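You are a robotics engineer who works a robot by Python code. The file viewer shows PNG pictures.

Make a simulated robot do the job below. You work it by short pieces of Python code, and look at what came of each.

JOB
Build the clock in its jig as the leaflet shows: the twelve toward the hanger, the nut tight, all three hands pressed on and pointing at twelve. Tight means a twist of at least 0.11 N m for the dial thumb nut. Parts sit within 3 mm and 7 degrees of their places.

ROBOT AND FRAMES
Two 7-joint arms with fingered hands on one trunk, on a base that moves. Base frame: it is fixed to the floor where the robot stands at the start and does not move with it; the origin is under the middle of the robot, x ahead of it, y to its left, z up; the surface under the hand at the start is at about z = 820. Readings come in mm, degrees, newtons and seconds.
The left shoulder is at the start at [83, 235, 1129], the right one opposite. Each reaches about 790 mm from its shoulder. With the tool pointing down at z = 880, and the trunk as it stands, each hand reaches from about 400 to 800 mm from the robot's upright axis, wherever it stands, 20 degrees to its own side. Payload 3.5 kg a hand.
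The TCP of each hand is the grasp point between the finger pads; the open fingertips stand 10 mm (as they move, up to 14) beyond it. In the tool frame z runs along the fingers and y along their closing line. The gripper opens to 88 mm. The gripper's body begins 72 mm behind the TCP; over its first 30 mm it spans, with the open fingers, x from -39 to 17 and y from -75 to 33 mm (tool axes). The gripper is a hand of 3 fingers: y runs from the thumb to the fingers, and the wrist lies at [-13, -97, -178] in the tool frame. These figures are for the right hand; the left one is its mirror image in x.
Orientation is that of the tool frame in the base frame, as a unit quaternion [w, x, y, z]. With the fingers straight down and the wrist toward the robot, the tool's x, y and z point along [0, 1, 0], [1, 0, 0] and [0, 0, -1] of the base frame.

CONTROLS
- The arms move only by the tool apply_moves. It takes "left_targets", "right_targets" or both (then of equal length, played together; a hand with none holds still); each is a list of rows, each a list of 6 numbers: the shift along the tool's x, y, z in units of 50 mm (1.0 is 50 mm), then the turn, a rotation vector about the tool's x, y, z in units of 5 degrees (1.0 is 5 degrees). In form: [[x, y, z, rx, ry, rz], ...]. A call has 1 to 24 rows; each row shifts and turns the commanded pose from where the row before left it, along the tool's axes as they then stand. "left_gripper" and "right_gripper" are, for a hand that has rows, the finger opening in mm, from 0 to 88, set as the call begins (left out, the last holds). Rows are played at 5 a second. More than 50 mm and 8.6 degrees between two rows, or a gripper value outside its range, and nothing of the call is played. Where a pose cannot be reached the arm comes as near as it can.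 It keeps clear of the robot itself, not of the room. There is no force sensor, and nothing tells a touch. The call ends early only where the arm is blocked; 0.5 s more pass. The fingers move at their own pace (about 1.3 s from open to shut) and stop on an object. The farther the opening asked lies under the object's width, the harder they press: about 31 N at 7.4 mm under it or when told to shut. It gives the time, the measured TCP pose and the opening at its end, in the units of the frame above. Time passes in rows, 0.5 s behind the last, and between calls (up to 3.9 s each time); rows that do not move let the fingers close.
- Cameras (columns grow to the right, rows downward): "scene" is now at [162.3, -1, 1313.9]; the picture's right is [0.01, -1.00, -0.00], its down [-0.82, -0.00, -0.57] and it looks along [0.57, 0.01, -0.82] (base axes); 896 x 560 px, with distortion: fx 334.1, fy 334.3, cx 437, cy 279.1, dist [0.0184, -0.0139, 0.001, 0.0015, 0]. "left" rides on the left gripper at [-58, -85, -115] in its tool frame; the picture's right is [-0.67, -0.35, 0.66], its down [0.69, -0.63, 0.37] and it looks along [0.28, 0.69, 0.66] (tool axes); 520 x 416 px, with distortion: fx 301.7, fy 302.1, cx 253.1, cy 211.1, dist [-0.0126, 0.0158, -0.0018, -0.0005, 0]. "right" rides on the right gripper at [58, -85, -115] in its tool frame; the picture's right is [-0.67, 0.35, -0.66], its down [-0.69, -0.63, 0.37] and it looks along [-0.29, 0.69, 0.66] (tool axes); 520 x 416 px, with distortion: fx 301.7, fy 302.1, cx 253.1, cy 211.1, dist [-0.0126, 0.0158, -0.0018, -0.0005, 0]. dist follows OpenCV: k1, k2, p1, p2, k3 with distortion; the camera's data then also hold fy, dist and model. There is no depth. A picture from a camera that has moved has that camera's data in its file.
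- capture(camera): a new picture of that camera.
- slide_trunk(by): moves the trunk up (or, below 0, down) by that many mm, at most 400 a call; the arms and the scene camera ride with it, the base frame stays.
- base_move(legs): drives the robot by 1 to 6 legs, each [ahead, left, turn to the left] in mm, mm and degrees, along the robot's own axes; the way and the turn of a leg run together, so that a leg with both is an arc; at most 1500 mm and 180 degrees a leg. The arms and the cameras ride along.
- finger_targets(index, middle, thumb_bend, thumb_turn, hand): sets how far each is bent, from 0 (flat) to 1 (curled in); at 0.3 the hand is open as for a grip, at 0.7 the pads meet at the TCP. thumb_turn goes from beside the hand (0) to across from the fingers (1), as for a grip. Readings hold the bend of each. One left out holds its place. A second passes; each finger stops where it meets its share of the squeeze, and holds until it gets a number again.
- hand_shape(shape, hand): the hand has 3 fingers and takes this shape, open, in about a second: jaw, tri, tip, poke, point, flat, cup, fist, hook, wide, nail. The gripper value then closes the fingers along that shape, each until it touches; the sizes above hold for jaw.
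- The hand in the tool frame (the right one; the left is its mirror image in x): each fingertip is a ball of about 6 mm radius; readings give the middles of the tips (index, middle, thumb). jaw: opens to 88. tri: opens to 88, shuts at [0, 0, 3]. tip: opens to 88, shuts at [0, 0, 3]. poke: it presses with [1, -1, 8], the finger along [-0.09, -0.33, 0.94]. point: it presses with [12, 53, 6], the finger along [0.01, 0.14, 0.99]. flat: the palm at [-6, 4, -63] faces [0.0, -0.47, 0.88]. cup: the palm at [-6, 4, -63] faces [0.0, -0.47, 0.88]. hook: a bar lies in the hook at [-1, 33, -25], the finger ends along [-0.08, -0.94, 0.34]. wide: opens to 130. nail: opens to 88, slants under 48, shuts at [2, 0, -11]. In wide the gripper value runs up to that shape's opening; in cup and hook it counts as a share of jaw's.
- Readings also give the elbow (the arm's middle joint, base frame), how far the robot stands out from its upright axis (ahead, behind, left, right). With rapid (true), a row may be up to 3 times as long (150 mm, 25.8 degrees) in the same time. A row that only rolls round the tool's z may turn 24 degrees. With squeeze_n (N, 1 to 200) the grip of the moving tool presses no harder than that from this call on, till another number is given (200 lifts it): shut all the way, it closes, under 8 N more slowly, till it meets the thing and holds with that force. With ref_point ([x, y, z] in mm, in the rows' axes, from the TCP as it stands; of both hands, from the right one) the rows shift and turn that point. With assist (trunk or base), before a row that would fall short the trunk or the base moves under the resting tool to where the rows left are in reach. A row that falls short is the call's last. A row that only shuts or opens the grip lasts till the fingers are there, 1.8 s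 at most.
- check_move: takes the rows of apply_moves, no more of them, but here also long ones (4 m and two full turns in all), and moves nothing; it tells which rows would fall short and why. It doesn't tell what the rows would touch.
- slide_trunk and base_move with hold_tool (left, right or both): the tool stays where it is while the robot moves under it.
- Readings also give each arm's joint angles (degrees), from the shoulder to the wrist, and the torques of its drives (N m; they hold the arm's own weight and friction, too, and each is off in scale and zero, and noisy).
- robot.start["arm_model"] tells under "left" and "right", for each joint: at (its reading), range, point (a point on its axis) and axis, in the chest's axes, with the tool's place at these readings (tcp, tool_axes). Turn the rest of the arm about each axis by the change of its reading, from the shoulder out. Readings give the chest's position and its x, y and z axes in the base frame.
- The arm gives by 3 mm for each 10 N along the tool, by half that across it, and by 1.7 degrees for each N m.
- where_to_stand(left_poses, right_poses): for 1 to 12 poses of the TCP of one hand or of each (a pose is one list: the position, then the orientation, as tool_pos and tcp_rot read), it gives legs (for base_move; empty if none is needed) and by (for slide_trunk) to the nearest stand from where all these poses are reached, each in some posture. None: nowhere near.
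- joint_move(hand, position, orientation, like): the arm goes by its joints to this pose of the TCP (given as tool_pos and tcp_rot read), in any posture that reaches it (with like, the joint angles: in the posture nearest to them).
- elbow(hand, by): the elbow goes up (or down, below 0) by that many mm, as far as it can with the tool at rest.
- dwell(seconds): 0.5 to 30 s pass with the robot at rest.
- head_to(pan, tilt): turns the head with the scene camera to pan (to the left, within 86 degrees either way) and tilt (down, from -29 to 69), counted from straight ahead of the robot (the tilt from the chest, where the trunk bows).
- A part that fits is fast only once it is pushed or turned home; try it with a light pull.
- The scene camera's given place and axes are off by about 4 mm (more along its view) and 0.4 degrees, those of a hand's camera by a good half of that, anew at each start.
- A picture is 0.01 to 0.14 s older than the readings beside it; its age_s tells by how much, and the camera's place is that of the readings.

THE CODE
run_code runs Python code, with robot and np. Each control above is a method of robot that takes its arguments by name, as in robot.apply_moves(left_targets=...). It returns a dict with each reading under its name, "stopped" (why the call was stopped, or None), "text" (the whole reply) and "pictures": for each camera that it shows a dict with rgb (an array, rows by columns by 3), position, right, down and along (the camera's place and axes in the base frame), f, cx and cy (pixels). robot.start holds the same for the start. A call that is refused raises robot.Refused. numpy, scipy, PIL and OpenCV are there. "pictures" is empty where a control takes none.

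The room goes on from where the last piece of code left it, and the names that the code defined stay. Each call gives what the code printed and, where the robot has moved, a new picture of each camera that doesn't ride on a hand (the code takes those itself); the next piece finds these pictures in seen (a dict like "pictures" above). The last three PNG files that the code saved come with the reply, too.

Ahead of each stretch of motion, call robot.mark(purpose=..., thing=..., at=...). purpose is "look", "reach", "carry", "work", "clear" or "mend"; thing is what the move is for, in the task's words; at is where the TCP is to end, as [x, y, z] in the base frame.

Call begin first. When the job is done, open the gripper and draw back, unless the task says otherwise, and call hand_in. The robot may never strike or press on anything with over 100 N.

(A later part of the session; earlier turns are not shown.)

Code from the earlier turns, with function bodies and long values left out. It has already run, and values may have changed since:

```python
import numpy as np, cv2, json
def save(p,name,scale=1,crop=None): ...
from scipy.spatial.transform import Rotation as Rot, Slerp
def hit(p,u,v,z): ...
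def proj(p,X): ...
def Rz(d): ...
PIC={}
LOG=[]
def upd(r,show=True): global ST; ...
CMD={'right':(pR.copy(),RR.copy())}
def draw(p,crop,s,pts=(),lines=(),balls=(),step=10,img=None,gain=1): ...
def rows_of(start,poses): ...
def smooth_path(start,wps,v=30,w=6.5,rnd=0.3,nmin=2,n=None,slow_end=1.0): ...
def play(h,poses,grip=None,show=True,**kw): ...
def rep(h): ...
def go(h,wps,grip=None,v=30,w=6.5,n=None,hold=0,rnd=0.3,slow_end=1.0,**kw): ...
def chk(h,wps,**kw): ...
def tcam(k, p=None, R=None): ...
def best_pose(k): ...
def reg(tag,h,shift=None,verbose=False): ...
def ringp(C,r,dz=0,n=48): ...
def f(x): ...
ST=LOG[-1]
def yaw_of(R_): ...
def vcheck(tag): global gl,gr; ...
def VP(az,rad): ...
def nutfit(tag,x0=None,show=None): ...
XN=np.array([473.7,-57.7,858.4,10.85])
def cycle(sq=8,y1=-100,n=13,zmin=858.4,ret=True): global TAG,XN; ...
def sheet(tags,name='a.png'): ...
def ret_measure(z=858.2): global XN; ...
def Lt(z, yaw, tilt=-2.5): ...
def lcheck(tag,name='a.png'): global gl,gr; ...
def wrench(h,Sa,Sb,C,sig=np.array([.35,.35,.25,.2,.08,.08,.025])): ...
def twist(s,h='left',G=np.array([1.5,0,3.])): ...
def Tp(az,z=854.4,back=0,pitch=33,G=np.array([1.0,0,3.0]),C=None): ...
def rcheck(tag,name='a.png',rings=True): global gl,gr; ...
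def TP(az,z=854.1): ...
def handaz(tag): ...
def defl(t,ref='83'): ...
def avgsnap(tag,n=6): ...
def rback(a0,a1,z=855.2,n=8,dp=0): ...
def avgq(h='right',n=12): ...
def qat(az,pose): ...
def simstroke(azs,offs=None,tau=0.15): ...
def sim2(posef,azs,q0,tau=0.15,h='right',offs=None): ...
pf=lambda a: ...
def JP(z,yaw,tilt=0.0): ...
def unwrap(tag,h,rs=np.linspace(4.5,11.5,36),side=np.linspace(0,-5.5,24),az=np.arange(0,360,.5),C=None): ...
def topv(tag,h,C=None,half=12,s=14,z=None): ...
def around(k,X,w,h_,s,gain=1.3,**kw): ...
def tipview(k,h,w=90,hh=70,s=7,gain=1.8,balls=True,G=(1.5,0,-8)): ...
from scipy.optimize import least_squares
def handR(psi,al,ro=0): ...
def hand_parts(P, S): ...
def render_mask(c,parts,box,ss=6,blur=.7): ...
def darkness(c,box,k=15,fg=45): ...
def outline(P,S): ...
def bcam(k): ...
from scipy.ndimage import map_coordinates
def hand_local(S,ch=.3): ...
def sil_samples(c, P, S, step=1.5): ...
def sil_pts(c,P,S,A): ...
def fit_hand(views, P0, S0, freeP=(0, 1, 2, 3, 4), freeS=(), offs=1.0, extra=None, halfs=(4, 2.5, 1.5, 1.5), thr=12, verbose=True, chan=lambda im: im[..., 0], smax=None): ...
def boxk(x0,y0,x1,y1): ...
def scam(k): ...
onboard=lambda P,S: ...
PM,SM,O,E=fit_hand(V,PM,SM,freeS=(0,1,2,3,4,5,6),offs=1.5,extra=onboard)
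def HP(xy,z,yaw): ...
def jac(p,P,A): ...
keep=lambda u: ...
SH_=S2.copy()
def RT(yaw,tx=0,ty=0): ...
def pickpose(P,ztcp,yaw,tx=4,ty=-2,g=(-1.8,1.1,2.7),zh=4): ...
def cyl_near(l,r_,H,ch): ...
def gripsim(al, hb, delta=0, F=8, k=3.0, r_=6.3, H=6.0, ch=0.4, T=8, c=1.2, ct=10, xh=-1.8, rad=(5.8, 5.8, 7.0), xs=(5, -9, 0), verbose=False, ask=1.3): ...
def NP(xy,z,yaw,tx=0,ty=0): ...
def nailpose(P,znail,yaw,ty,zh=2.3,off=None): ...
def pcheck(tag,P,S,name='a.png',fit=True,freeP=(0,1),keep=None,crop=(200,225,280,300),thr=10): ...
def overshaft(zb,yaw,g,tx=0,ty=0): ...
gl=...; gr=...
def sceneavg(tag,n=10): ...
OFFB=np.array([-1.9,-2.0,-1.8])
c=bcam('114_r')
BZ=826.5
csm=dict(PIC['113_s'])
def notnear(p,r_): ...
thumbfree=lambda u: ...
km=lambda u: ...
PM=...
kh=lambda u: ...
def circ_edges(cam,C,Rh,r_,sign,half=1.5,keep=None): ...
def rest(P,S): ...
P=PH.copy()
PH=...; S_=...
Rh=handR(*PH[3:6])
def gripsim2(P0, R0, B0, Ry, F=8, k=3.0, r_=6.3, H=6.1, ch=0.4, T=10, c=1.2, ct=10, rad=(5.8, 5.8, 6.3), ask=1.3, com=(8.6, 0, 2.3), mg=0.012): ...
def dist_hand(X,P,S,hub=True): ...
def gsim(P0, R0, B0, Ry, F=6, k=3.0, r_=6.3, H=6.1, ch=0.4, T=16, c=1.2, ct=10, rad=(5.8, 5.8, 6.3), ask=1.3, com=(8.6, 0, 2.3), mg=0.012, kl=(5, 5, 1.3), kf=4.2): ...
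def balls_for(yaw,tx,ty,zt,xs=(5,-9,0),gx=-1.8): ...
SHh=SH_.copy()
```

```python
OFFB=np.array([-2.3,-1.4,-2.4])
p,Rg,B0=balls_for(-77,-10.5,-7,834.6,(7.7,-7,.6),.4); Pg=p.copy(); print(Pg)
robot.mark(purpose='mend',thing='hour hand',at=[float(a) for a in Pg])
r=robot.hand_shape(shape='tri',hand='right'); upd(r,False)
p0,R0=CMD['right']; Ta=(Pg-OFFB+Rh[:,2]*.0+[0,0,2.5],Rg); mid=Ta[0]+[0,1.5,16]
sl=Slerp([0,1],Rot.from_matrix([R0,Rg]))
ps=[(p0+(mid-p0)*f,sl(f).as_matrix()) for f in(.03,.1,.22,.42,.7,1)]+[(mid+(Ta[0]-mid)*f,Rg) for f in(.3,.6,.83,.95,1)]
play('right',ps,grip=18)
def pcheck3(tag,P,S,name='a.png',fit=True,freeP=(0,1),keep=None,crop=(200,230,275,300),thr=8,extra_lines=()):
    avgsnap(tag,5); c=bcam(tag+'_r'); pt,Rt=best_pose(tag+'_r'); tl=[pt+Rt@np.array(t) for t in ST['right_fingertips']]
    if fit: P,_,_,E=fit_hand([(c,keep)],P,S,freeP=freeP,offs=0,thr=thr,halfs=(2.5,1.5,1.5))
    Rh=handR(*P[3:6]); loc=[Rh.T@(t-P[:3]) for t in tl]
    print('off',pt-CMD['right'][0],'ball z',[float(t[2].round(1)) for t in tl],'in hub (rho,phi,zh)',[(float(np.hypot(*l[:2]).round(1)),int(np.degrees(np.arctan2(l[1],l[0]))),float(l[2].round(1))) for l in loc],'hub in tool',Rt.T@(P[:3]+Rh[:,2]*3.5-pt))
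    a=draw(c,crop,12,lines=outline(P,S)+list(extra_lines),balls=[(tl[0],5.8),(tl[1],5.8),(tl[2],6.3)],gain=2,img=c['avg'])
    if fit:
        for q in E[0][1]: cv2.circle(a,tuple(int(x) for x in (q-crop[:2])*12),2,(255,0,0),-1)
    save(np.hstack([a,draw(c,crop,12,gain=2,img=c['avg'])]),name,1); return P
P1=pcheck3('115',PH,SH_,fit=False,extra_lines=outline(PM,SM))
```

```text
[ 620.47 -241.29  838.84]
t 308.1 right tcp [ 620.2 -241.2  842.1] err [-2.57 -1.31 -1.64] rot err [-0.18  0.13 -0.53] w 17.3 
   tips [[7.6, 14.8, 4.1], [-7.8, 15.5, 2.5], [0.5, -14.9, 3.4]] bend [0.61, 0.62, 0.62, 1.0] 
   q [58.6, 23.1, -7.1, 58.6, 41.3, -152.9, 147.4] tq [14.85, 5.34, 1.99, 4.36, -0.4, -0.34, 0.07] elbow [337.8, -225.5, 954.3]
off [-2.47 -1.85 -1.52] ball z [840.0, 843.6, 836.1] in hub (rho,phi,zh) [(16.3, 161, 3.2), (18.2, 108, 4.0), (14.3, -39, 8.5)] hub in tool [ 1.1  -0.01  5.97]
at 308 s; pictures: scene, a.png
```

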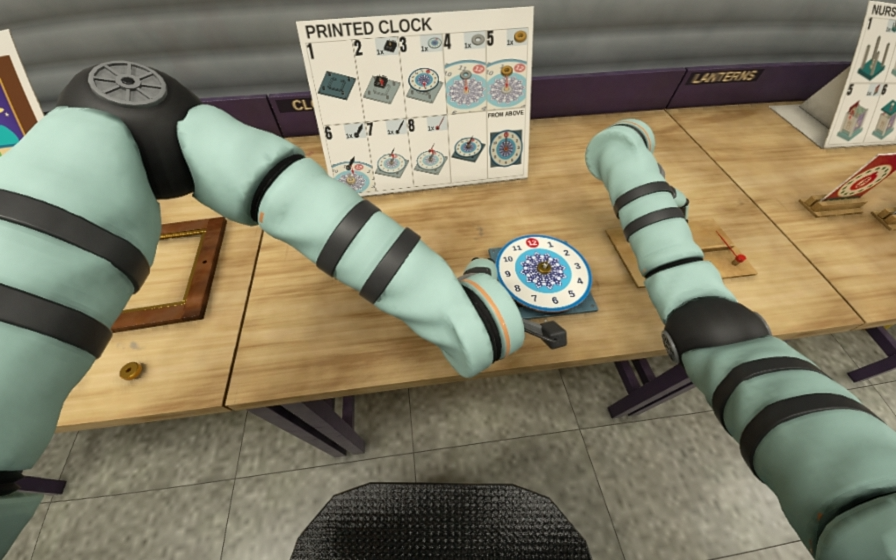

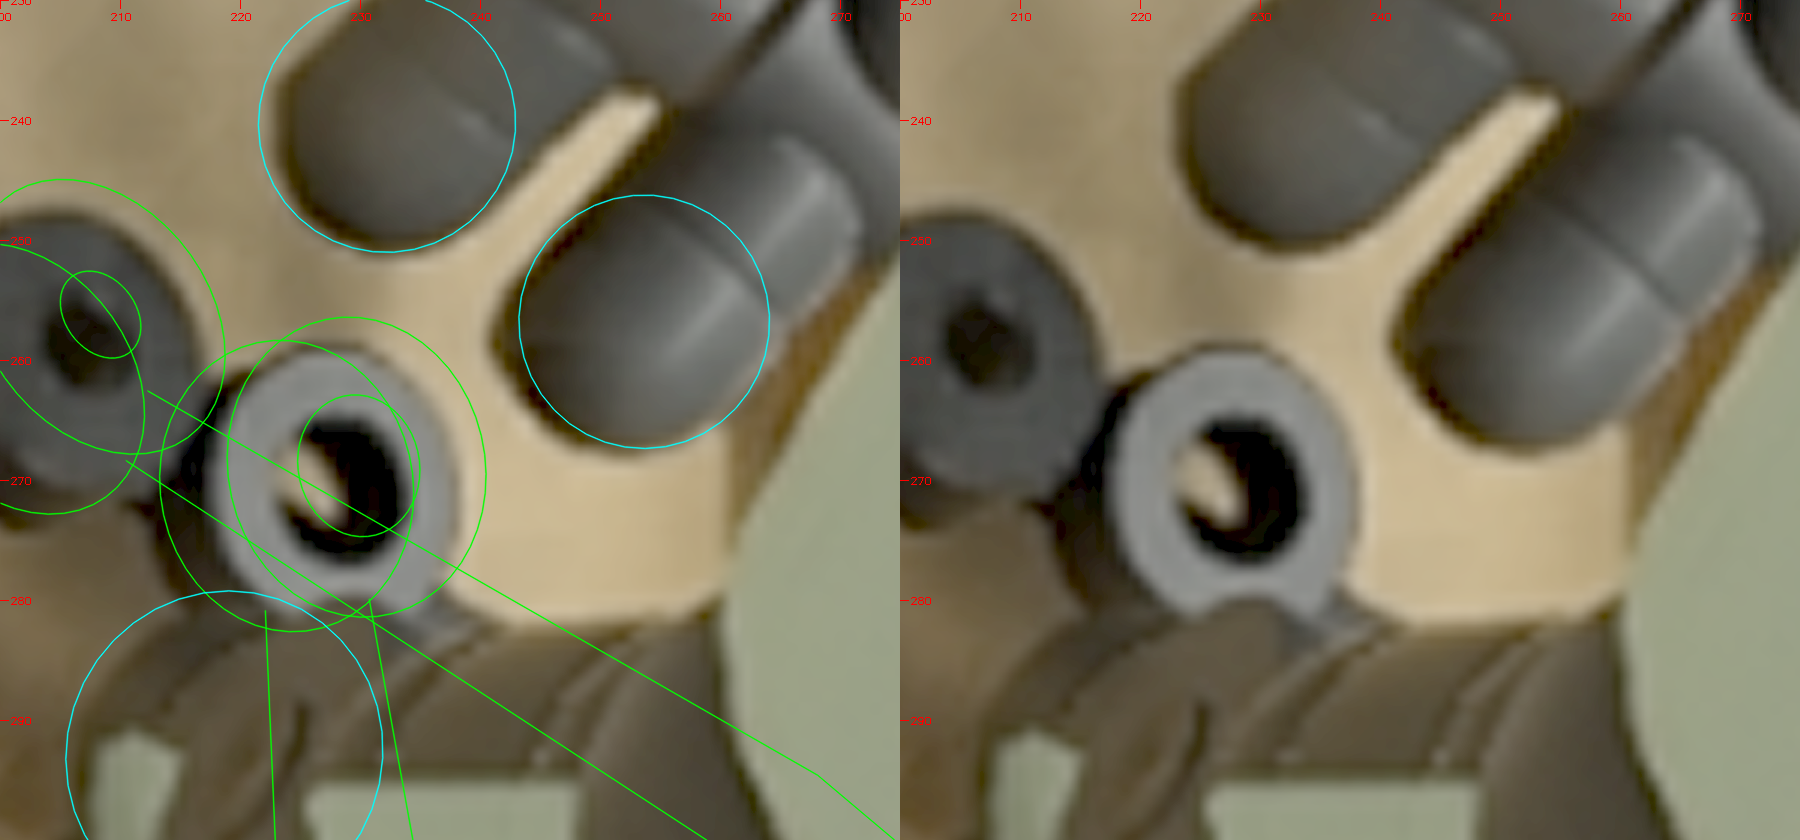

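```python
c5=bcam('115_r'); c4=bcam('114_r')
k5=lambda u:(u[:,1]<278)&((u[:,0]>217)|(u[:,1]>273))
P=PH.copy(); P[:3]+=[0,.5,-.6]
P2,_,O,E=fit_hand([(c4,kh),(c5,k5),(csm,lambda u:notnear((646,231),5)(u)&notnear((652,240),3)(u))],P,SHh,freeP=(0,1,2,3,4,5),offs=.9,halfs=(3,2,1.5,1.5),thr=8)
km5=lambda u:(u[:,1]<274)&(u[:,0]<217)&notnear((225,271),13.5)(u)
PM2,_,O,E=fit_hand([(c4,km),(c5,km5),(csm,lambda u:notnear((650,234.5),6)(u))],PM,SM,freeP=(0,1,2,3,4),offs=.9,halfs=(3,2,1.5,1.5),thr=8)
for z in(831.5,833.):
    P=P2.copy(); P[:3]=P2[:3]+(c5['position']-P2[:3])*(z-P2[2])/(c5['position'][2]-P2[2]); P,_,_,E=fit_hand([(c5,k5)],P,SHh,freeP=(0,1),offs=0,halfs=(2.5,1.5),thr=8,verbose=False)
    pt,Rt=best_pose('115_r'); print(z,P,'hub in tool',Rt.T@(P[:3]+handR(*P[3:6])[:,2]*3.5-pt))
print(ST['chest position'],LOG[-4]['chest position'],ST['left_tool_pos'])
```

```text
P [ 620.57 -243.19  832.84  146.83   -7.72   20.26] S [ 6.35  6.17  2.9  31.88  4.6  45.38  1.3   3.  ] O [ 0.96 -1.06 -0.59  0.98  0.37  0.4 ] 
  sd [0.69 0.78 0.85 0.66 1.05 2.34] n [49, 29, 28] mad 0.19
P [ 631.3  -238.11  827.98 -159.97   12.33    0.  ] S [ 6.31  6.17  1.93 44.69  3.46 64.43  1.24  2.  ] O [ 1.34 -1.59 -0.33  0.3   0.73  0.19] 
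  sd [0.5  0.53 0.66 0.4  0.72] n [68, 42, 34] mad 0.1
831.5 [ 619.91 -244.01  831.5   146.83   -7.72   20.26] hub in tool [ 0.63 -0.43  7.5 ]
833.0 [ 620.59 -242.07  833.    146.83   -7.72   20.26] hub in tool [ 1.51 -1.85  5.58]
[-32.0, -15.7, 1119.5] [-31.2, -15.8, 1121.8] [368.1, 24.2, 879.9]
at 308 s; pictures: none, as the robot has not moved
```

```python
T=(CMD['right'][0]+Rg@np.array([.65,-2.1,3.9]),Rg); p0=CMD['right'][0]; S_free=ST
robot.mark(purpose='mend',thing='hour hand',at=[float(a) for a in T[0]+OFFB])
play('right',[(p0+Rg@np.array([.5,-1.7,1.8]),Rg),T])
PH=P2.copy(); PM=PM2.copy(); PH[:3]=[620.3,-243.0,832.3]
k6=lambda u:(u[:,1]<274)&((u[:,0]>222)|(u[:,1]>268))
P1=pcheck3('116',PH,SHh,keep=k6,extra_lines=outline(PM,SM)); print(np.array(ST['right_joint torques'])-S_free['right_joint torques'])
```

```text
t 308.8 right tcp [ 619.1 -240.9  839.8] err [-3.51 -2.35  0.32] rot err [-0.17  0.02 -0.52] w 17.1 
   tips [[7.6, 14.8, 4.1], [-7.8, 15.5, 2.5], [0.0, -15.5, 2.4]] bend [0.61, 0.62, 0.62, 1.0] 
   q [58.3, 21.0, -4.0, 57.8, 34.5, -149.4, 143.3] tq [12.81, 4.59, 1.17, 3.34, -0.16, -0.14, -0.02] elbow [334.3, -220.4, 954.7]
P [ 619.44 -244.7   832.3   146.83   -7.72   20.26] S [ 6.35  6.17  2.9  31.88  4.6  45.38  1.3   3.  ] O [0. 0.] 
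  sd [0.09 0.14] n [23] mad 0.25
off [-3.2  -2.    0.21] ball z [837.5, 841.0, 834.5] in hub (rho,phi,zh) [(14.7, 167, 2.3), (15.8, 106, 3.2), (17.0, -41, 8.4)] hub in tool [0.23 2.09 4.6 ]
[-2.04 -0.75 -0.82 -1.02  0.24  0.2  -0.09]
at 309 s; pictures: scene, a.png
```

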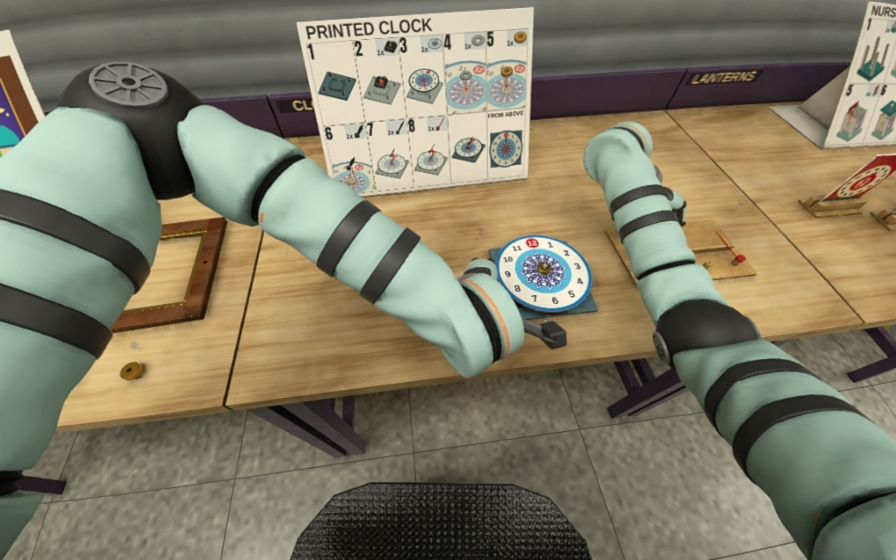

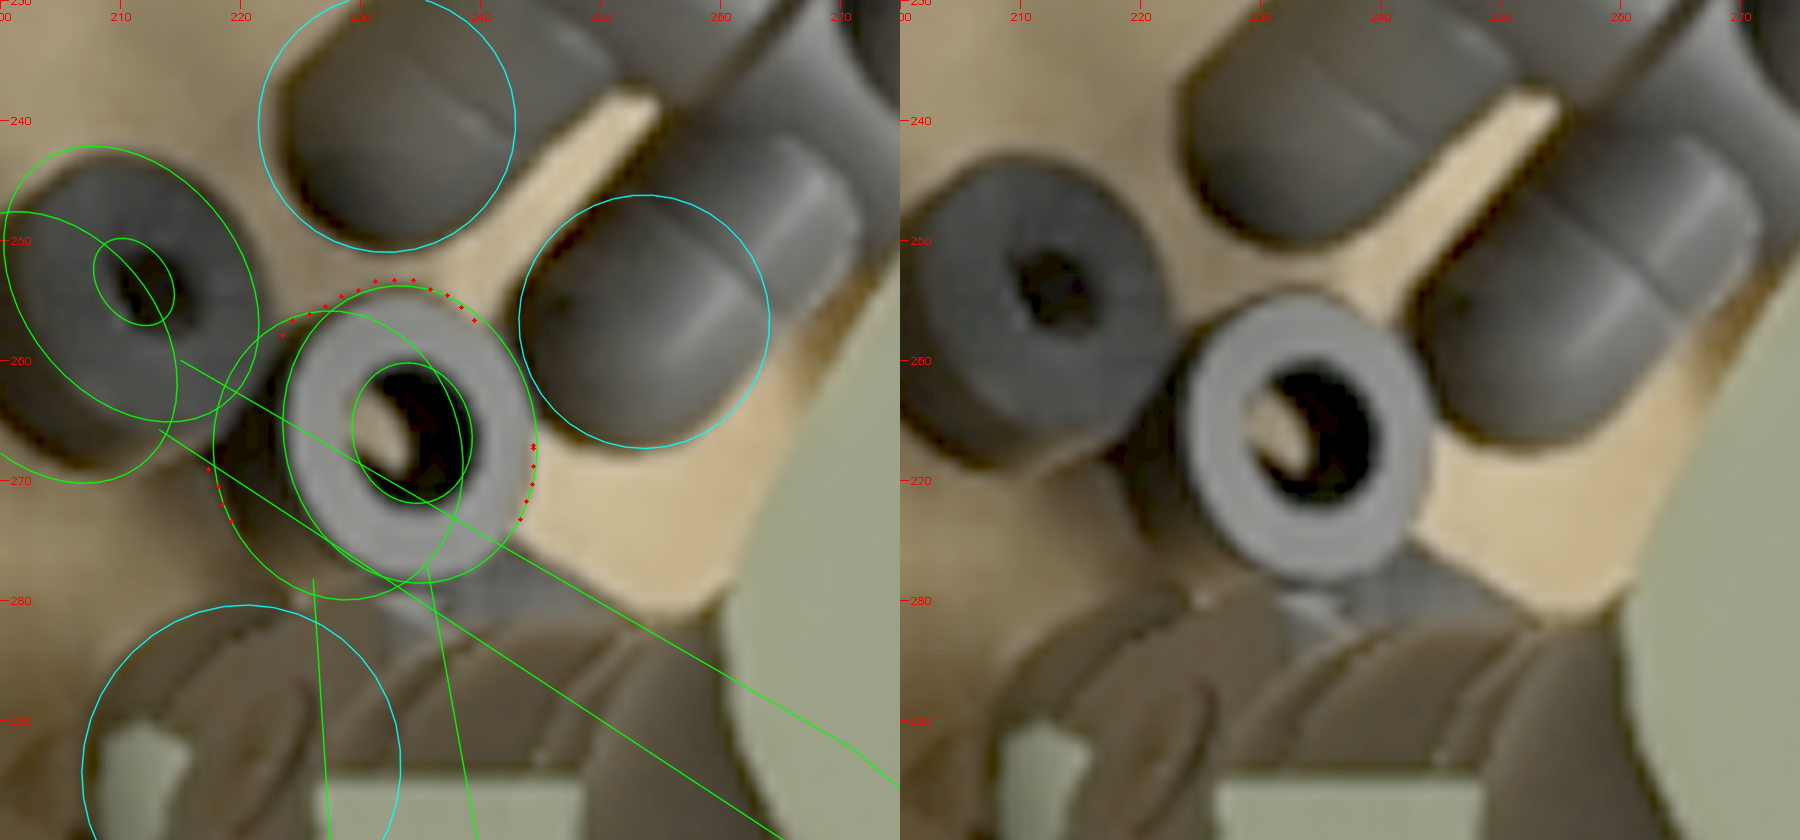

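```python
T=(CMD['right'][0]+Rg@np.array([.3,2.0,0])+[0,0,.45],Rg)
robot.mark(purpose='reach',thing='hour hand',at=[float(a) for a in T[0]+OFFB])
play('right',[T]*7,grip=5.5,squeeze_n=3)
P1[:3]+=(bcam('116_r')['position']-P1[:3])*.6/(bcam('116_r')['position'][2]-P1[2]); PH=P1.copy()
P1=pcheck3('117',PH,SHh,fit=False,extra_lines=outline(PM,SM))
```

```text
t 310.3 right tcp [ 621.1 -242.8  838.6] err [-2.27 -2.41 -1.65] rot err [-0.3   0.12 -0.52] w 9.8 
   tips [[7.1, 8.5, 3.6], [-7.5, 9.4, 2.7], [0.6, -10.7, 1.7]] bend [0.68, 0.67, 0.65, 1.0] 
   q [58.4, 21.3, -4.2, 57.5, 34.5, -149.0, 143.1] tq [14.69, 5.66, 1.59, 4.45, -0.33, -0.27, 0.04] elbow [333.9, -221.2, 955.7]
off [-2.65 -2.08 -1.46] ball z [836.0, 838.8, 835.1] in hub (rho,phi,zh) [(11.5, 178, 1.5), (12.0, 101, 1.7), (10.1, -47, 6.1)] hub in tool [-0.41 -0.41  2.68]
at 310 s; pictures: scene, a.png
```

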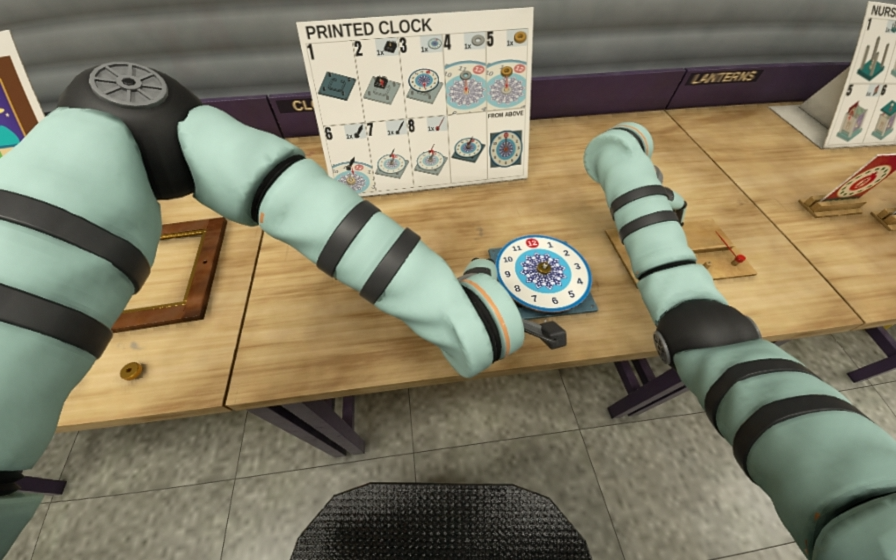

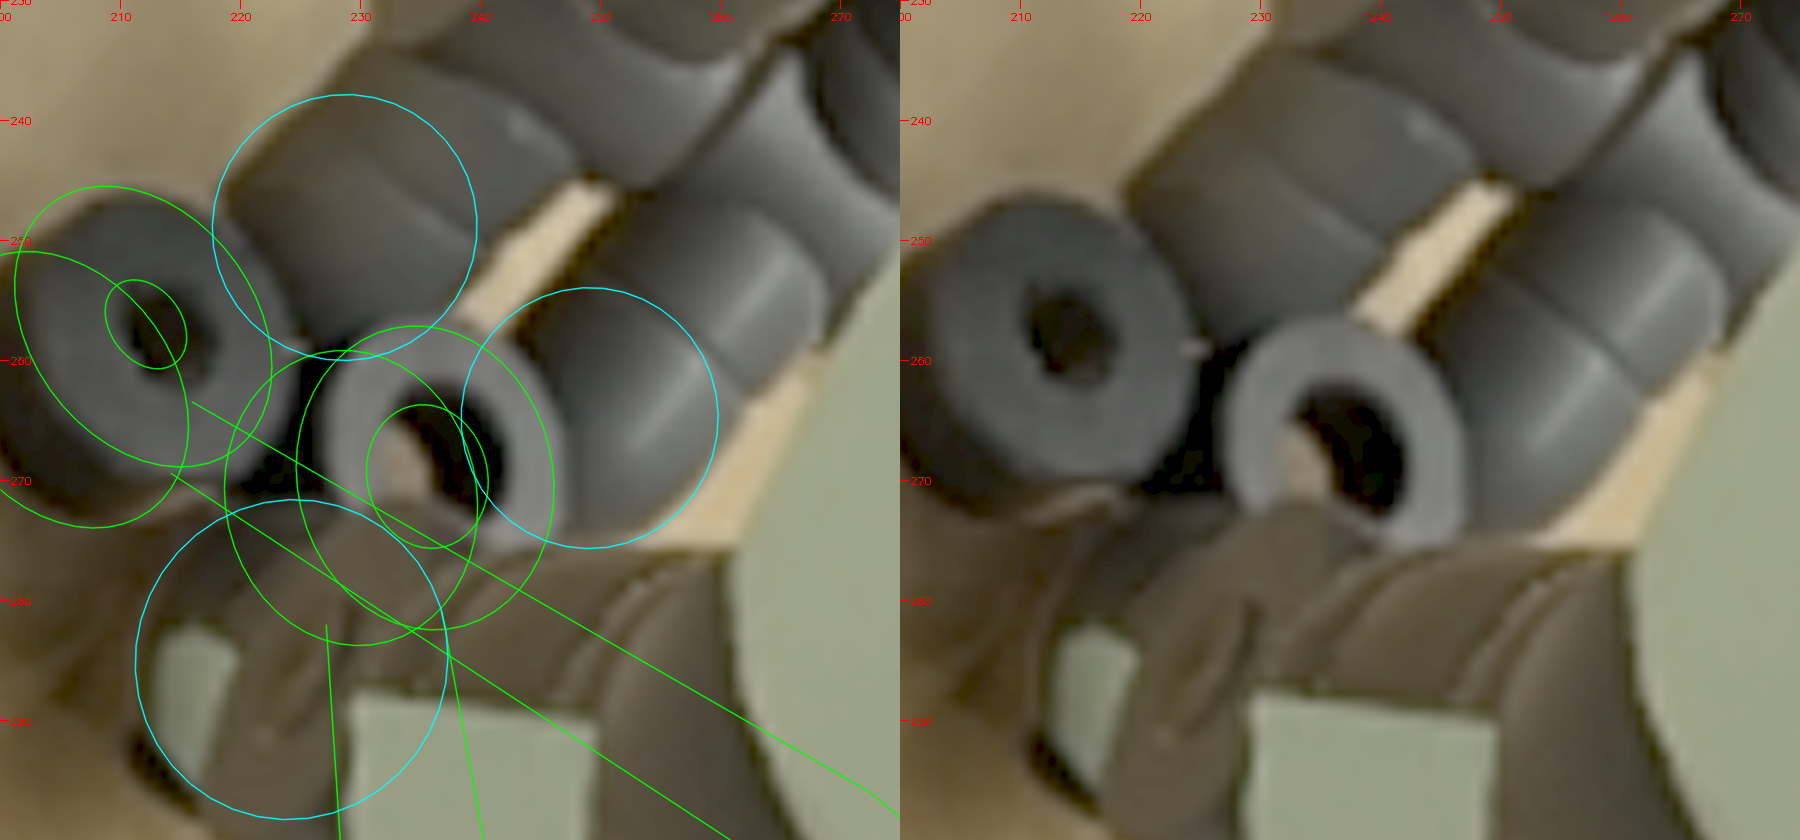

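```python
p0,R0=CMD['right']
robot.mark(purpose='carry',thing='hour hand',at=[float(a) for a in p0+[0,0,14]+OFFB])
play('right',[(p0+[0,0,z],R0) for z in(1,3,6,10,13,14)])
avgsnap('118',5)
r=robot.dwell(seconds=1.5); upd(r,False); rep('right')
avgsnap('119',5)
save(np.hstack([draw(PIC[k],(200,235,275,365),8,gain=2,img=PIC[k]['avg']) for k in('117_r','118_r','119_r')]),'a.png',1)
```

```text
t 311.8 right tcp [ 620.2 -243.   851. ] err [-3.17 -2.61 -3.25] rot err [-0.17  0.02 -0.52] w 9.8 
   tips [[7.1, 8.5, 3.6], [-7.5, 9.4, 2.7], [0.6, -10.7, 1.7]] bend [0.68, 0.67, 0.65, 1.0] 
   q [58.7, 19.7, -0.1, 59.5, 31.1, -150.8, 140.9] tq [15.49, 5.01, 1.28, 4.64, -0.39, -0.27, 0.06] elbow [332.0, -214.1, 953.4]
t 313.3 right tcp [ 620.2 -242.8  851. ] err [-3.17 -2.41 -3.25] rot err [-0.3   0.12 -0.52] w 8.8 
   tips [[7.1, 8.5, 3.6], [-7.2, 8.8, 3.2], [-0.5, -11.0, 1.9]] bend [0.68, 0.68, 0.66, 1.0] 
   q [58.7, 19.7, -0.2, 59.4, 31.1, -150.8, 140.9] tq [15.15, 5.38, 1.24, 4.54, -0.35, -0.26, 0.08] elbow [334.8, -210.8, 951.7]
at 313 s; pictures: scene, a.png
```

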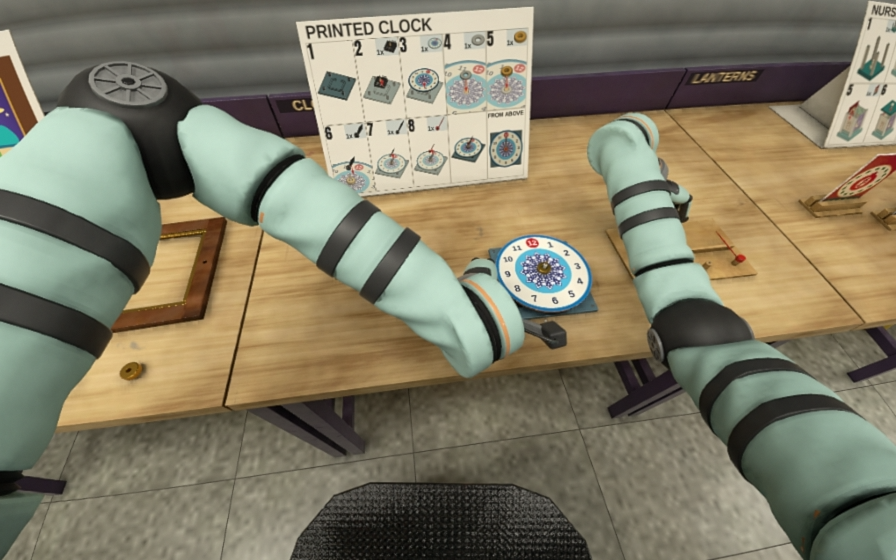

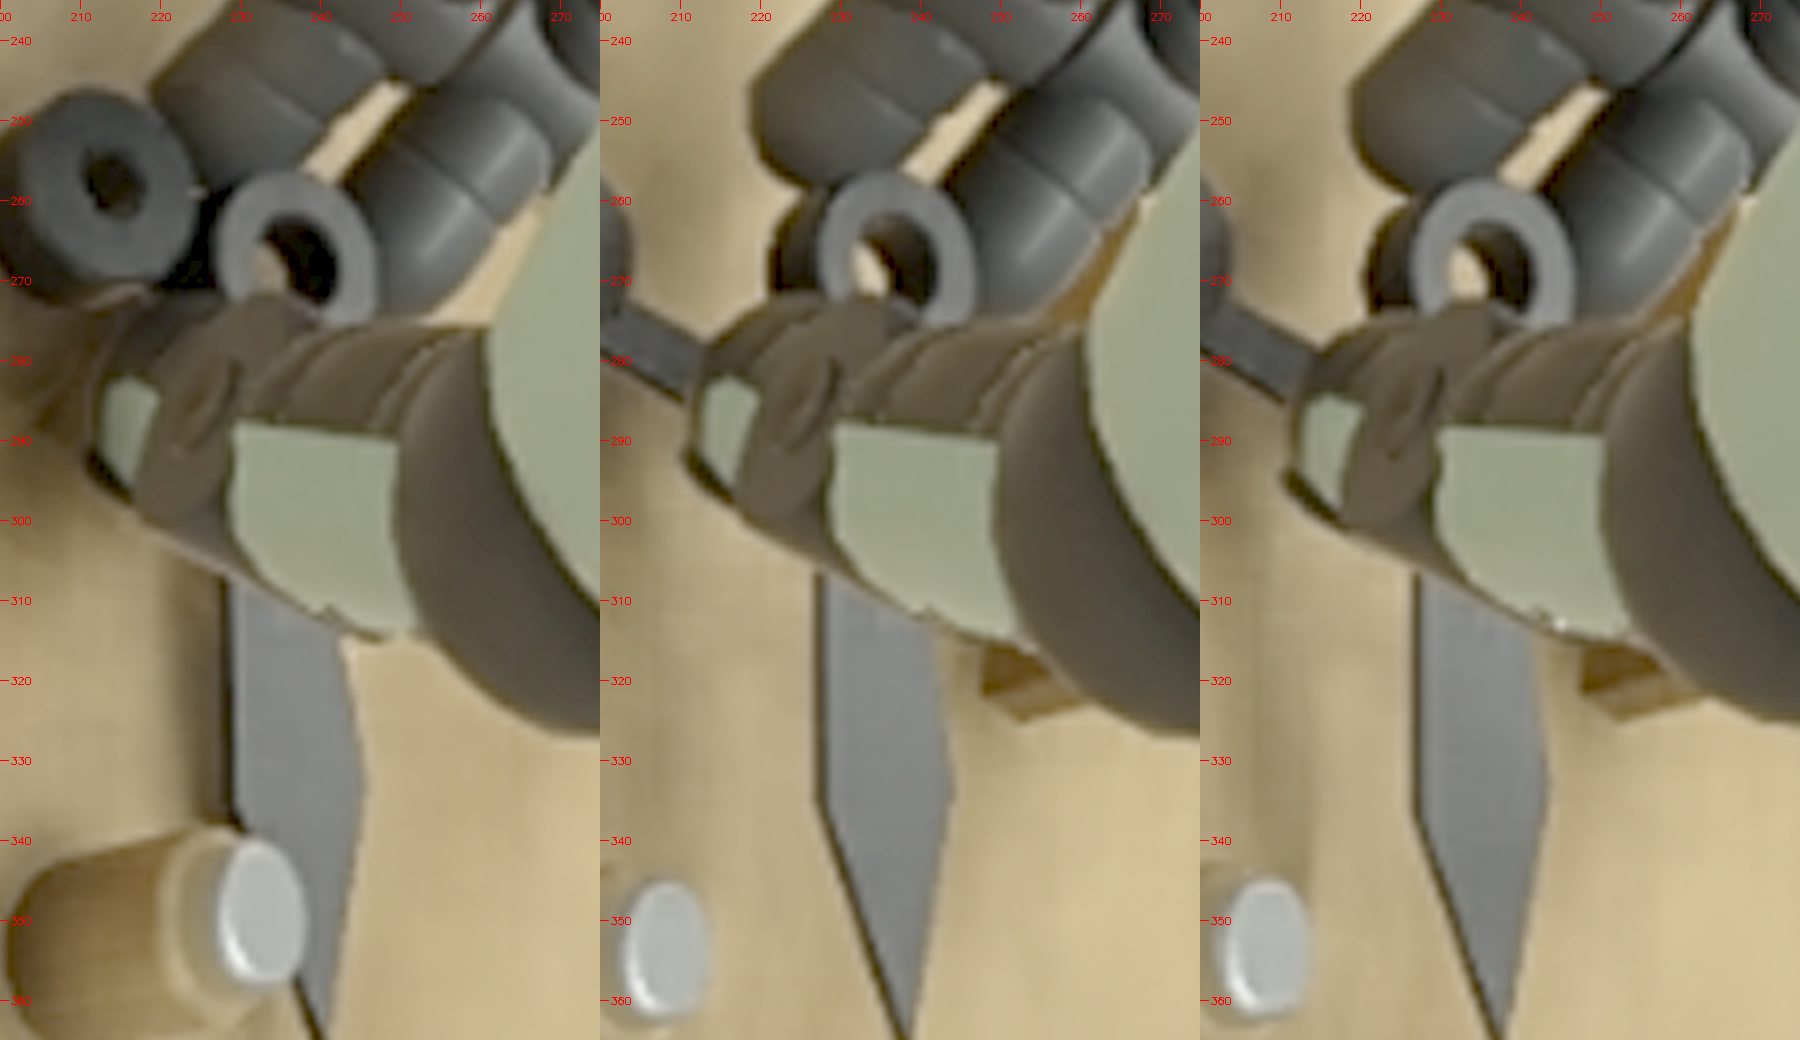

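```python
FL=np.diag([1.,-1,-1])   # tool frame seen with z up
def ucam(k):
    c=tcam(k,np.zeros(3),FL)
    if 'avg' in PIC[k]: c['avg']=PIC[k]['avg']
    return c
def P_from(p,R_): e=Rot.from_matrix(R_).as_euler('ZYX',degrees=True); return np.r_[p,e[0],-e[1],e[2]]
def to_tool(P,pt,Rt): return P_from(FL@Rt.T@(P[:3]-pt),FL@Rt.T@handR(*P[3:6]))
def from_tool(Pt,pt,Rt): return P_from(pt+Rt@FL@Pt[:3],Rt@FL@handR(*Pt[3:6]))
def top_edges(c,P,S,keep,half=1.6):
    # light top face against darker surroundings: outer rim and hole
    G=np.asarray(c.get('avg',c['rgb'])).astype(np.float32)[...,2]; Rh=handR(*P[3:6]); out=[]
    for r_,sg in((S[0]-.25,-1),(S[7]+.2,1)):
        a=np.linspace(0,2*np.pi,48,endpoint=False); Lc=np.c_[r_*np.cos(a),r_*np.sin(a),np.full(48,S[1])]; u=proj(c,P[:3]+Lc@Rh.T); T=np.roll(u,-1,0)-np.roll(u,1,0); n=np.c_[T[:,1],-T[:,0]]; n/=np.linalg.norm(n,axis=1)[:,None]; n*=np.sign(((u-u.mean(0))*n).sum(1))[:,None]
        ts=np.arange(-half,half+.01,.1); q=u[:,None]+ts[None,:,None]*n[:,None]; f=lambda q:map_coordinates(G,[q[...,1],q[...,0]],order=3,mode='nearest')
        g=sg*(f(q+.5*n[:,None])-f(q-.5*n[:,None])); b=g.argmax(1); e=q[np.arange(48),b]; ok=(g.max(1)>5)&(b>0)&(b<len(ts)-1)&keep(e)
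        out.append((Lc[ok],e[ok],n[ok]))
    return out
def fit_top(views,P0,S,prior,it=3,verbose=True,sil=True,halfs=(2.5,1.6,1.3),thr=10):
    # views: (cam, keep for silhouette, keep for top face or None); prior(P)->residuals
    P=np.array(P0,float); dr=np.zeros(2)
    for half in halfs:
        Es=[];Ts=[]
        for c,ks,kt in views:
            Es.append(fit_hand([(c,ks)],P,S,freeP=(),offs=1e-3,halfs=(half,),thr=thr,verbose=False)[3][0] if ks is not None else None); Ts.append(top_edges(c,P,S,kt,half) if kt is not None else [])
        def res(x):
            Rh=handR(*x[3:6]); o=[]
            for (c,_,_),E,T in zip(views,Es,Ts):
                if E is not None and len(E[0]): o.append(((sil_pts(c,x[:6],S,E[0])-E[1])*E[0][:,4:6]).sum(1))
                for j,(Lc,e,n) in enumerate(T):
                    if len(Lc)>1: o.append(((proj(c,x[:3]+Lc@Rh.T)-e)*n).sum(1)+x[6+j])
            return np.r_[np.concatenate(o),prior(x[:6]),x[6:]*.8]
        s=least_squares(res,np.r_[P,dr],loss='soft_l1',f_scale=.35); P=s.x[:6]; dr=s.x[6:]
    if verbose: print('P',P,'dr',dr,'sd',(np.sqrt(np.diag(np.linalg.inv(s.jac.T@s.jac+1e-6*np.eye(8))))*.4)[:6],'n',len(s.fun),'mad',np.median(np.abs(s.fun)).round(2))
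    return P,Es,Ts
def showfit(c,P,S,crop,s,E=None,T=(),balls=(),gain=2,lines=()):
    a=draw(c,crop,s,lines=outline(P,S)+list(lines),gain=gain,img=c.get('avg'),balls=balls)
    for q in (list(E[1]) if E is not None else [])+[q for t in T for q in t[1]]: cv2.circle(a,tuple(int(x) for x in (q-crop[:2])*s),2,(255,0,0),-1)
    return a
pt,Rt=best_pose('117_r'); Pt=to_tool(PH,pt,Rt); print(Pt)
Pt=np.array([.2,-.9,-6.3,Pt[3],-2,3]); ims=[]
ks=lambda u:((u[:,1]>317)&(u[:,0]<246))|((u[:,0]<224)&(u[:,1]>261)&(u[:,1]<272)); kt=lambda u:u[:,1]<271+(u[:,0]>240)*3
for k in('118_r','119_r'):
    c=ucam(k); tips=np.array(PIC[k]['state']['right_fingertips'])@FL
    def pri(P): 
        l=(tips-P[:3])@handR(*P[3:6]); rho=np.hypot(l[:,0],l[:,1]); return [(rho[2]-rho[:2].mean()-.3)/1.*.4]
    Pt,Es,Ts=fit_top([(c,ks,kt)],Pt,SHh,pri,halfs=(5,3,1.6,1.3)); l=(tips-Pt[:3])@handR(*Pt[3:6]); print(' rho',np.hypot(l[:,0],l[:,1]),'zh',l[:,2])
    ims.append(showfit(c,Pt,SHh,(205,240,265,375),8,Es[0],Ts[0]))
save(np.hstack(ims),'a.png',1); Pt_h=Pt.copy()
```

```text
[ -0.55  -0.12  -6.13 132.9   -4.93   7.58]
P [ -0.75  -1.03  -5.97 127.13  -2.9    4.16] dr [-0.32  0.25] sd [0.3  0.3  0.5  0.87 1.08 1.02] n 142 mad 0.11
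 rho [10.92 10.99 11.39] zh [1.95 2.37 5.28]
P [ -0.95  -0.79  -6.04 128.88  -5.67   7.47] dr [-0.37  0.29] sd [0.33 0.35 0.58 0.82 1.01 1.04] n 134 mad 0.1
 rho [11.31 10.47 10.99] zh [1.51 1.29 5.97]
at 313 s; pictures: a.png
```

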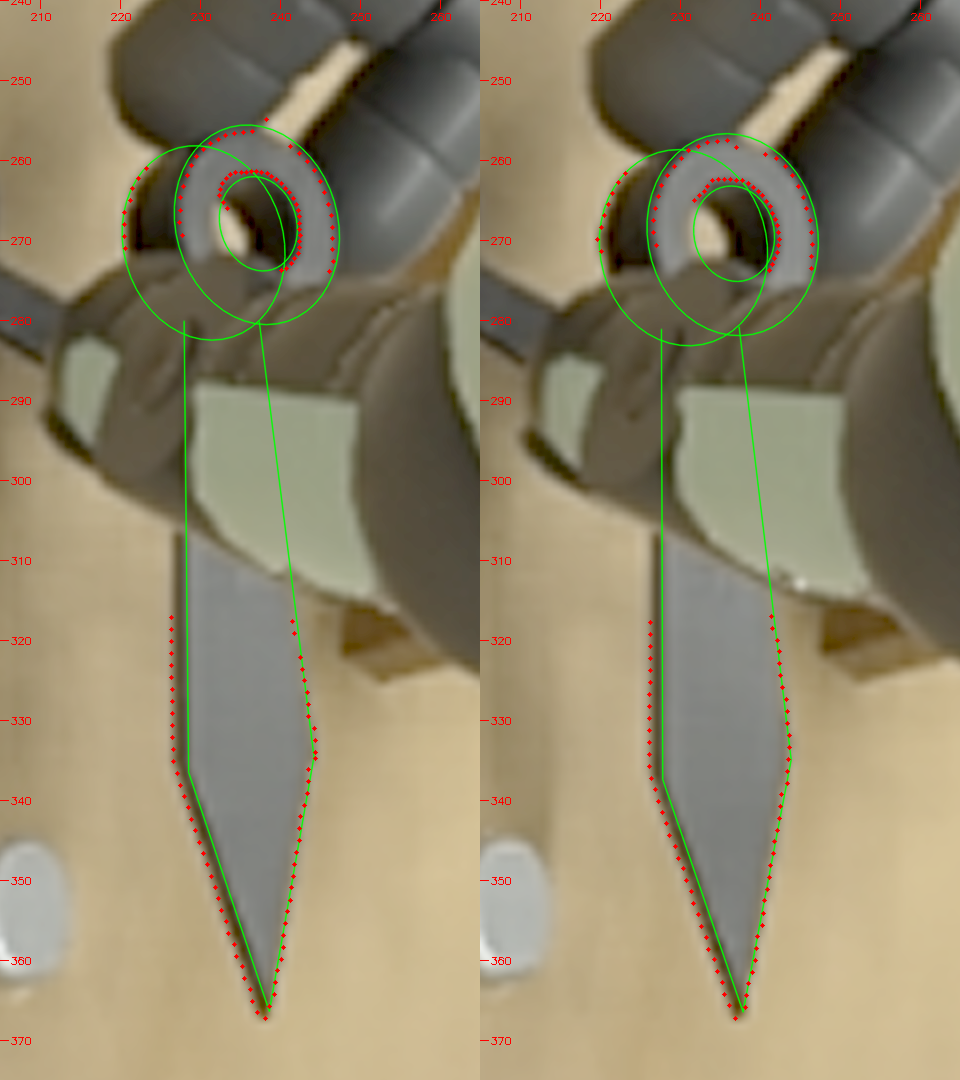

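```python
p0,R0=CMD['right']
go('right',[(p0+[0,0,1],RT(-72,-2,-1))],n=4)
avgsnap('120',6); ims=[]
for k in('119_r','120_r'):
    c=ucam(k); tips=np.array(PIC[k]['state']['right_fingertips'])@FL
    def pri(P): 
        l=(tips-P[:3])@handR(*P[3:6]); rho=np.hypot(l[:,0],l[:,1]); return [(rho[2]-rho[:2].mean()-.3)/1.*.4,(P[2]+6)/.3*.4]
    Pt,Es,Ts=fit_top([(c,ks,kt)],Pt_h,SHh,pri,halfs=(3,1.6,1.3)); l=(tips-Pt[:3])@handR(*Pt[3:6]); print(' rho',np.hypot(l[:,0],l[:,1]),'zh',l[:,2])
save(np.hstack([draw(PIC[k],(205,240,265,310),10,gain=2,img=PIC[k]['avg']) for k in('118_r','119_r','120_r')]),'a.png',1)
```

```text
t 314.4 right tcp [ 622.6 -241.7  853.8] err [-0.77 -1.31 -1.45] rot err [ 0.21 -0.19 -0.39] w 6.7 
   tips [[8.6, 8.4, 3.4], [-7.4, 8.4, 2.6], [-0.5, -10.0, 2.7]] bend [0.67, 0.67, 0.66, 1.0] 
   q [53.5, 21.7, 2.9, 71.4, 36.4, -146.4, 134.8] tq [14.17, 5.88, 1.61, 4.56, -0.24, -0.11, 0.06] elbow [322.3, -239.9, 935.3]
P [ -0.92  -0.78  -6.   128.91  -5.71   7.49] dr [-0.38  0.28] sd [0.16 0.19 0.27 0.56 0.68 1.02] n 134 mad 0.1
 rho [11.3  10.49 10.98] zh [1.46 1.25 5.93]
P [ -0.45  -0.76  -6.06 129.43  -3.88   6.24] dr [-0.37  0.1 ] sd [0.17 0.2  0.28 0.67 0.82 1.08] n 130 mad 0.14
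 rho [11.96 10.67 10.27] zh [2.08 2.22 4.63]
at 314 s; pictures: scene, a.png
```

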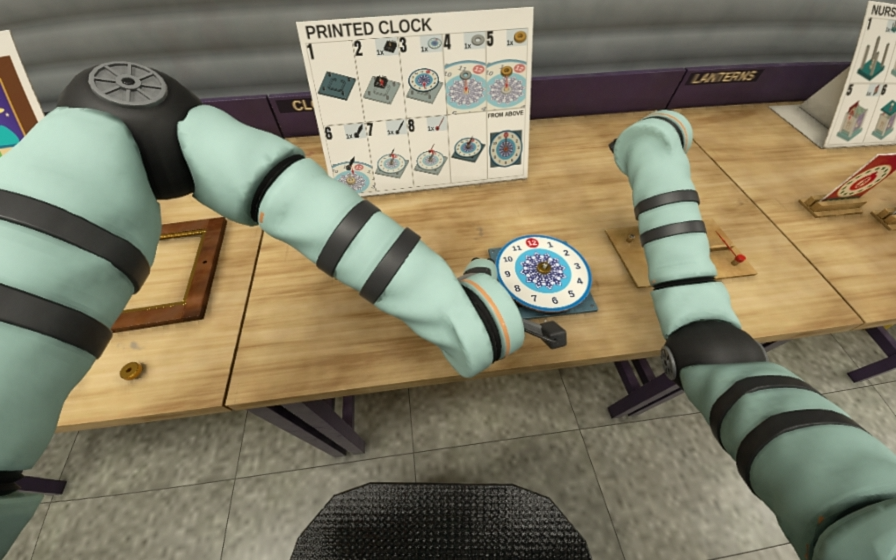

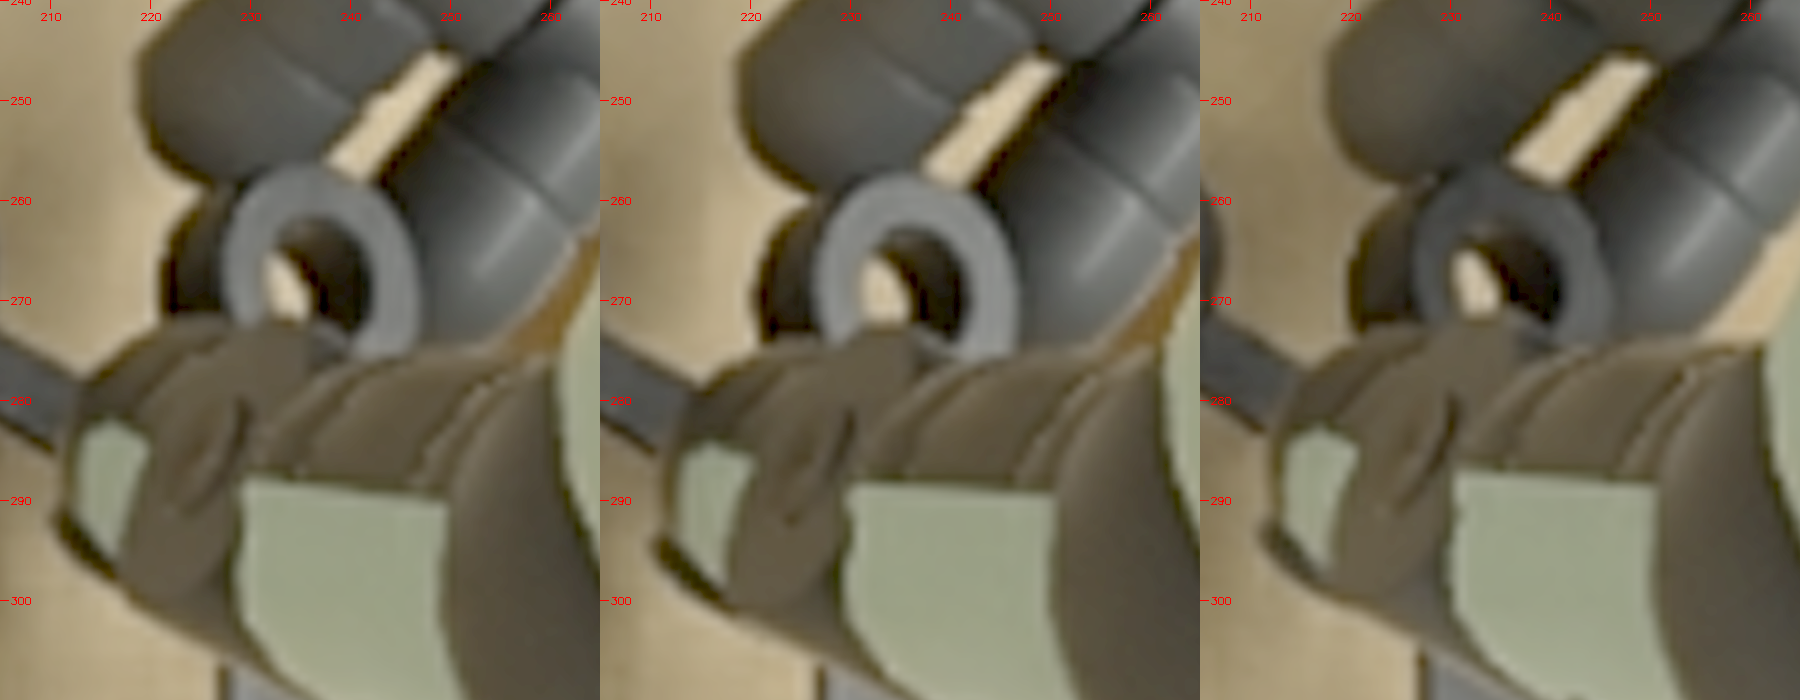

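```python
Pt_h=Pt.copy(); OJ=np.array([-1.9,-2.3,-2.3])
def place_pose(Pt,zb,az,level=1.0,off=None,xy=None):
    # tool pose that holds the part with its hub's bottom centre on the shaft axis at height zb, blade at az
    Rl=handR(Pt[3],Pt[4]*level,Pt[5]*level); R_=Rz(az)@Rl.T@FL
    return (np.r_[XN[:2] if xy is None else xy,zb]-R_@FL@Pt[:3]-(OJ if off is None else off),R_)
Thov=place_pose(Pt_h,886,-28,.4); Tfin=place_pose(Pt_h,858,23.7,.4); print(yaw_of(Thov[1]),yaw_of(Tfin[1]))
p0=CMD['right'][0]
W=[(p0+[-8,8,28],RT(-60)),(np.array([560,-165,903.]),RT(22)),(Thov[0]+[14,-22,10],RT(96)),Thov]
ps=smooth_path(CMD['right'],W,v=40,w=9.5,rnd=.45,n=24)
rows=np.array(rows_of(CMD['right'],ps)); print('max step',np.linalg.norm(rows[:,:3],axis=1).max()*50,np.linalg.norm(rows[:,3:],axis=1).max()*5)
chk('right',W+[place_pose(Pt_h,884,23.7,.4),Tfin])
robot.mark(purpose='carry',thing='hour hand',at=[float(a) for a in Thov[0]+OJ])
play('right',ps,rapid=True)
def jigviews(tag,n=6):
    global gl,gr
    avgsnap(tag,n); gl=reg(tag,'left'); gr=reg(tag,'right'); gl['avg']=PIC[tag+'_l']['avg']; gr['avg']=PIC[tag+'_r']['avg']
    print('dial L',gl['D'],'R',gr['D'],'off',gr['tool'][0]-CMD['right'][0])
def shaft_lines(): return [ringp(np.r_[XN[:2],z],r_) for z,r_ in((863.8,3),(871.6,2),(878.2,1.05))]
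jigviews('121'); PJ=from_tool(Pt_h,*gr['tool']); print(PJ)
save(np.hstack([showfit(gl,PJ,SHh,(320,35,420,125),9,gain=1.7,lines=shaft_lines()),showfit(gr,PJ,SHh,(190,240,290,375),6,gain=1.8,lines=shaft_lines())]),'a.png',1)
```

```text
112.62790960973771 164.3279096097377
max step 18.2166680315105 8.317633779810983
45 rows; every row is in reach
right fingertips at the last pose, as now bent (base frame): [[465.0, -63.0, 860.0], [468.0, -48.0, 860.0], [484.0, -59.0, 862.0]]
t 319.6 right tcp [474.4 -55.6 892.8] err [-1.01  0.15 -1.59] rot err [-0.08  0.06 -0.1 ] w 6.6 
   tips [[8.6, 8.4, 3.4], [-7.4, 8.4, 2.6], [-0.3, -10.3, 1.4]] bend [0.67, 0.68, 0.66, 1.0] 
   q [51.5, 38.3, -17.1, 91.6, 126.5, -125.0, -10.2] tq [12.71, 6.35, 3.95, 2.79, 0.31, 0.24, 0.05] elbow [324.6, -310.7, 962.7]
dial L [473.4  -54.85 847.19  -0.08  -0.03  23.56] R [473.83 -55.08 848.1   -0.14   0.2   23.72] off [-1.83 -2.53 -2.47]
[473.74 -57.73 885.84 -28.12  -2.27   3.78]
at 320 s; pictures: scene, a.png
```

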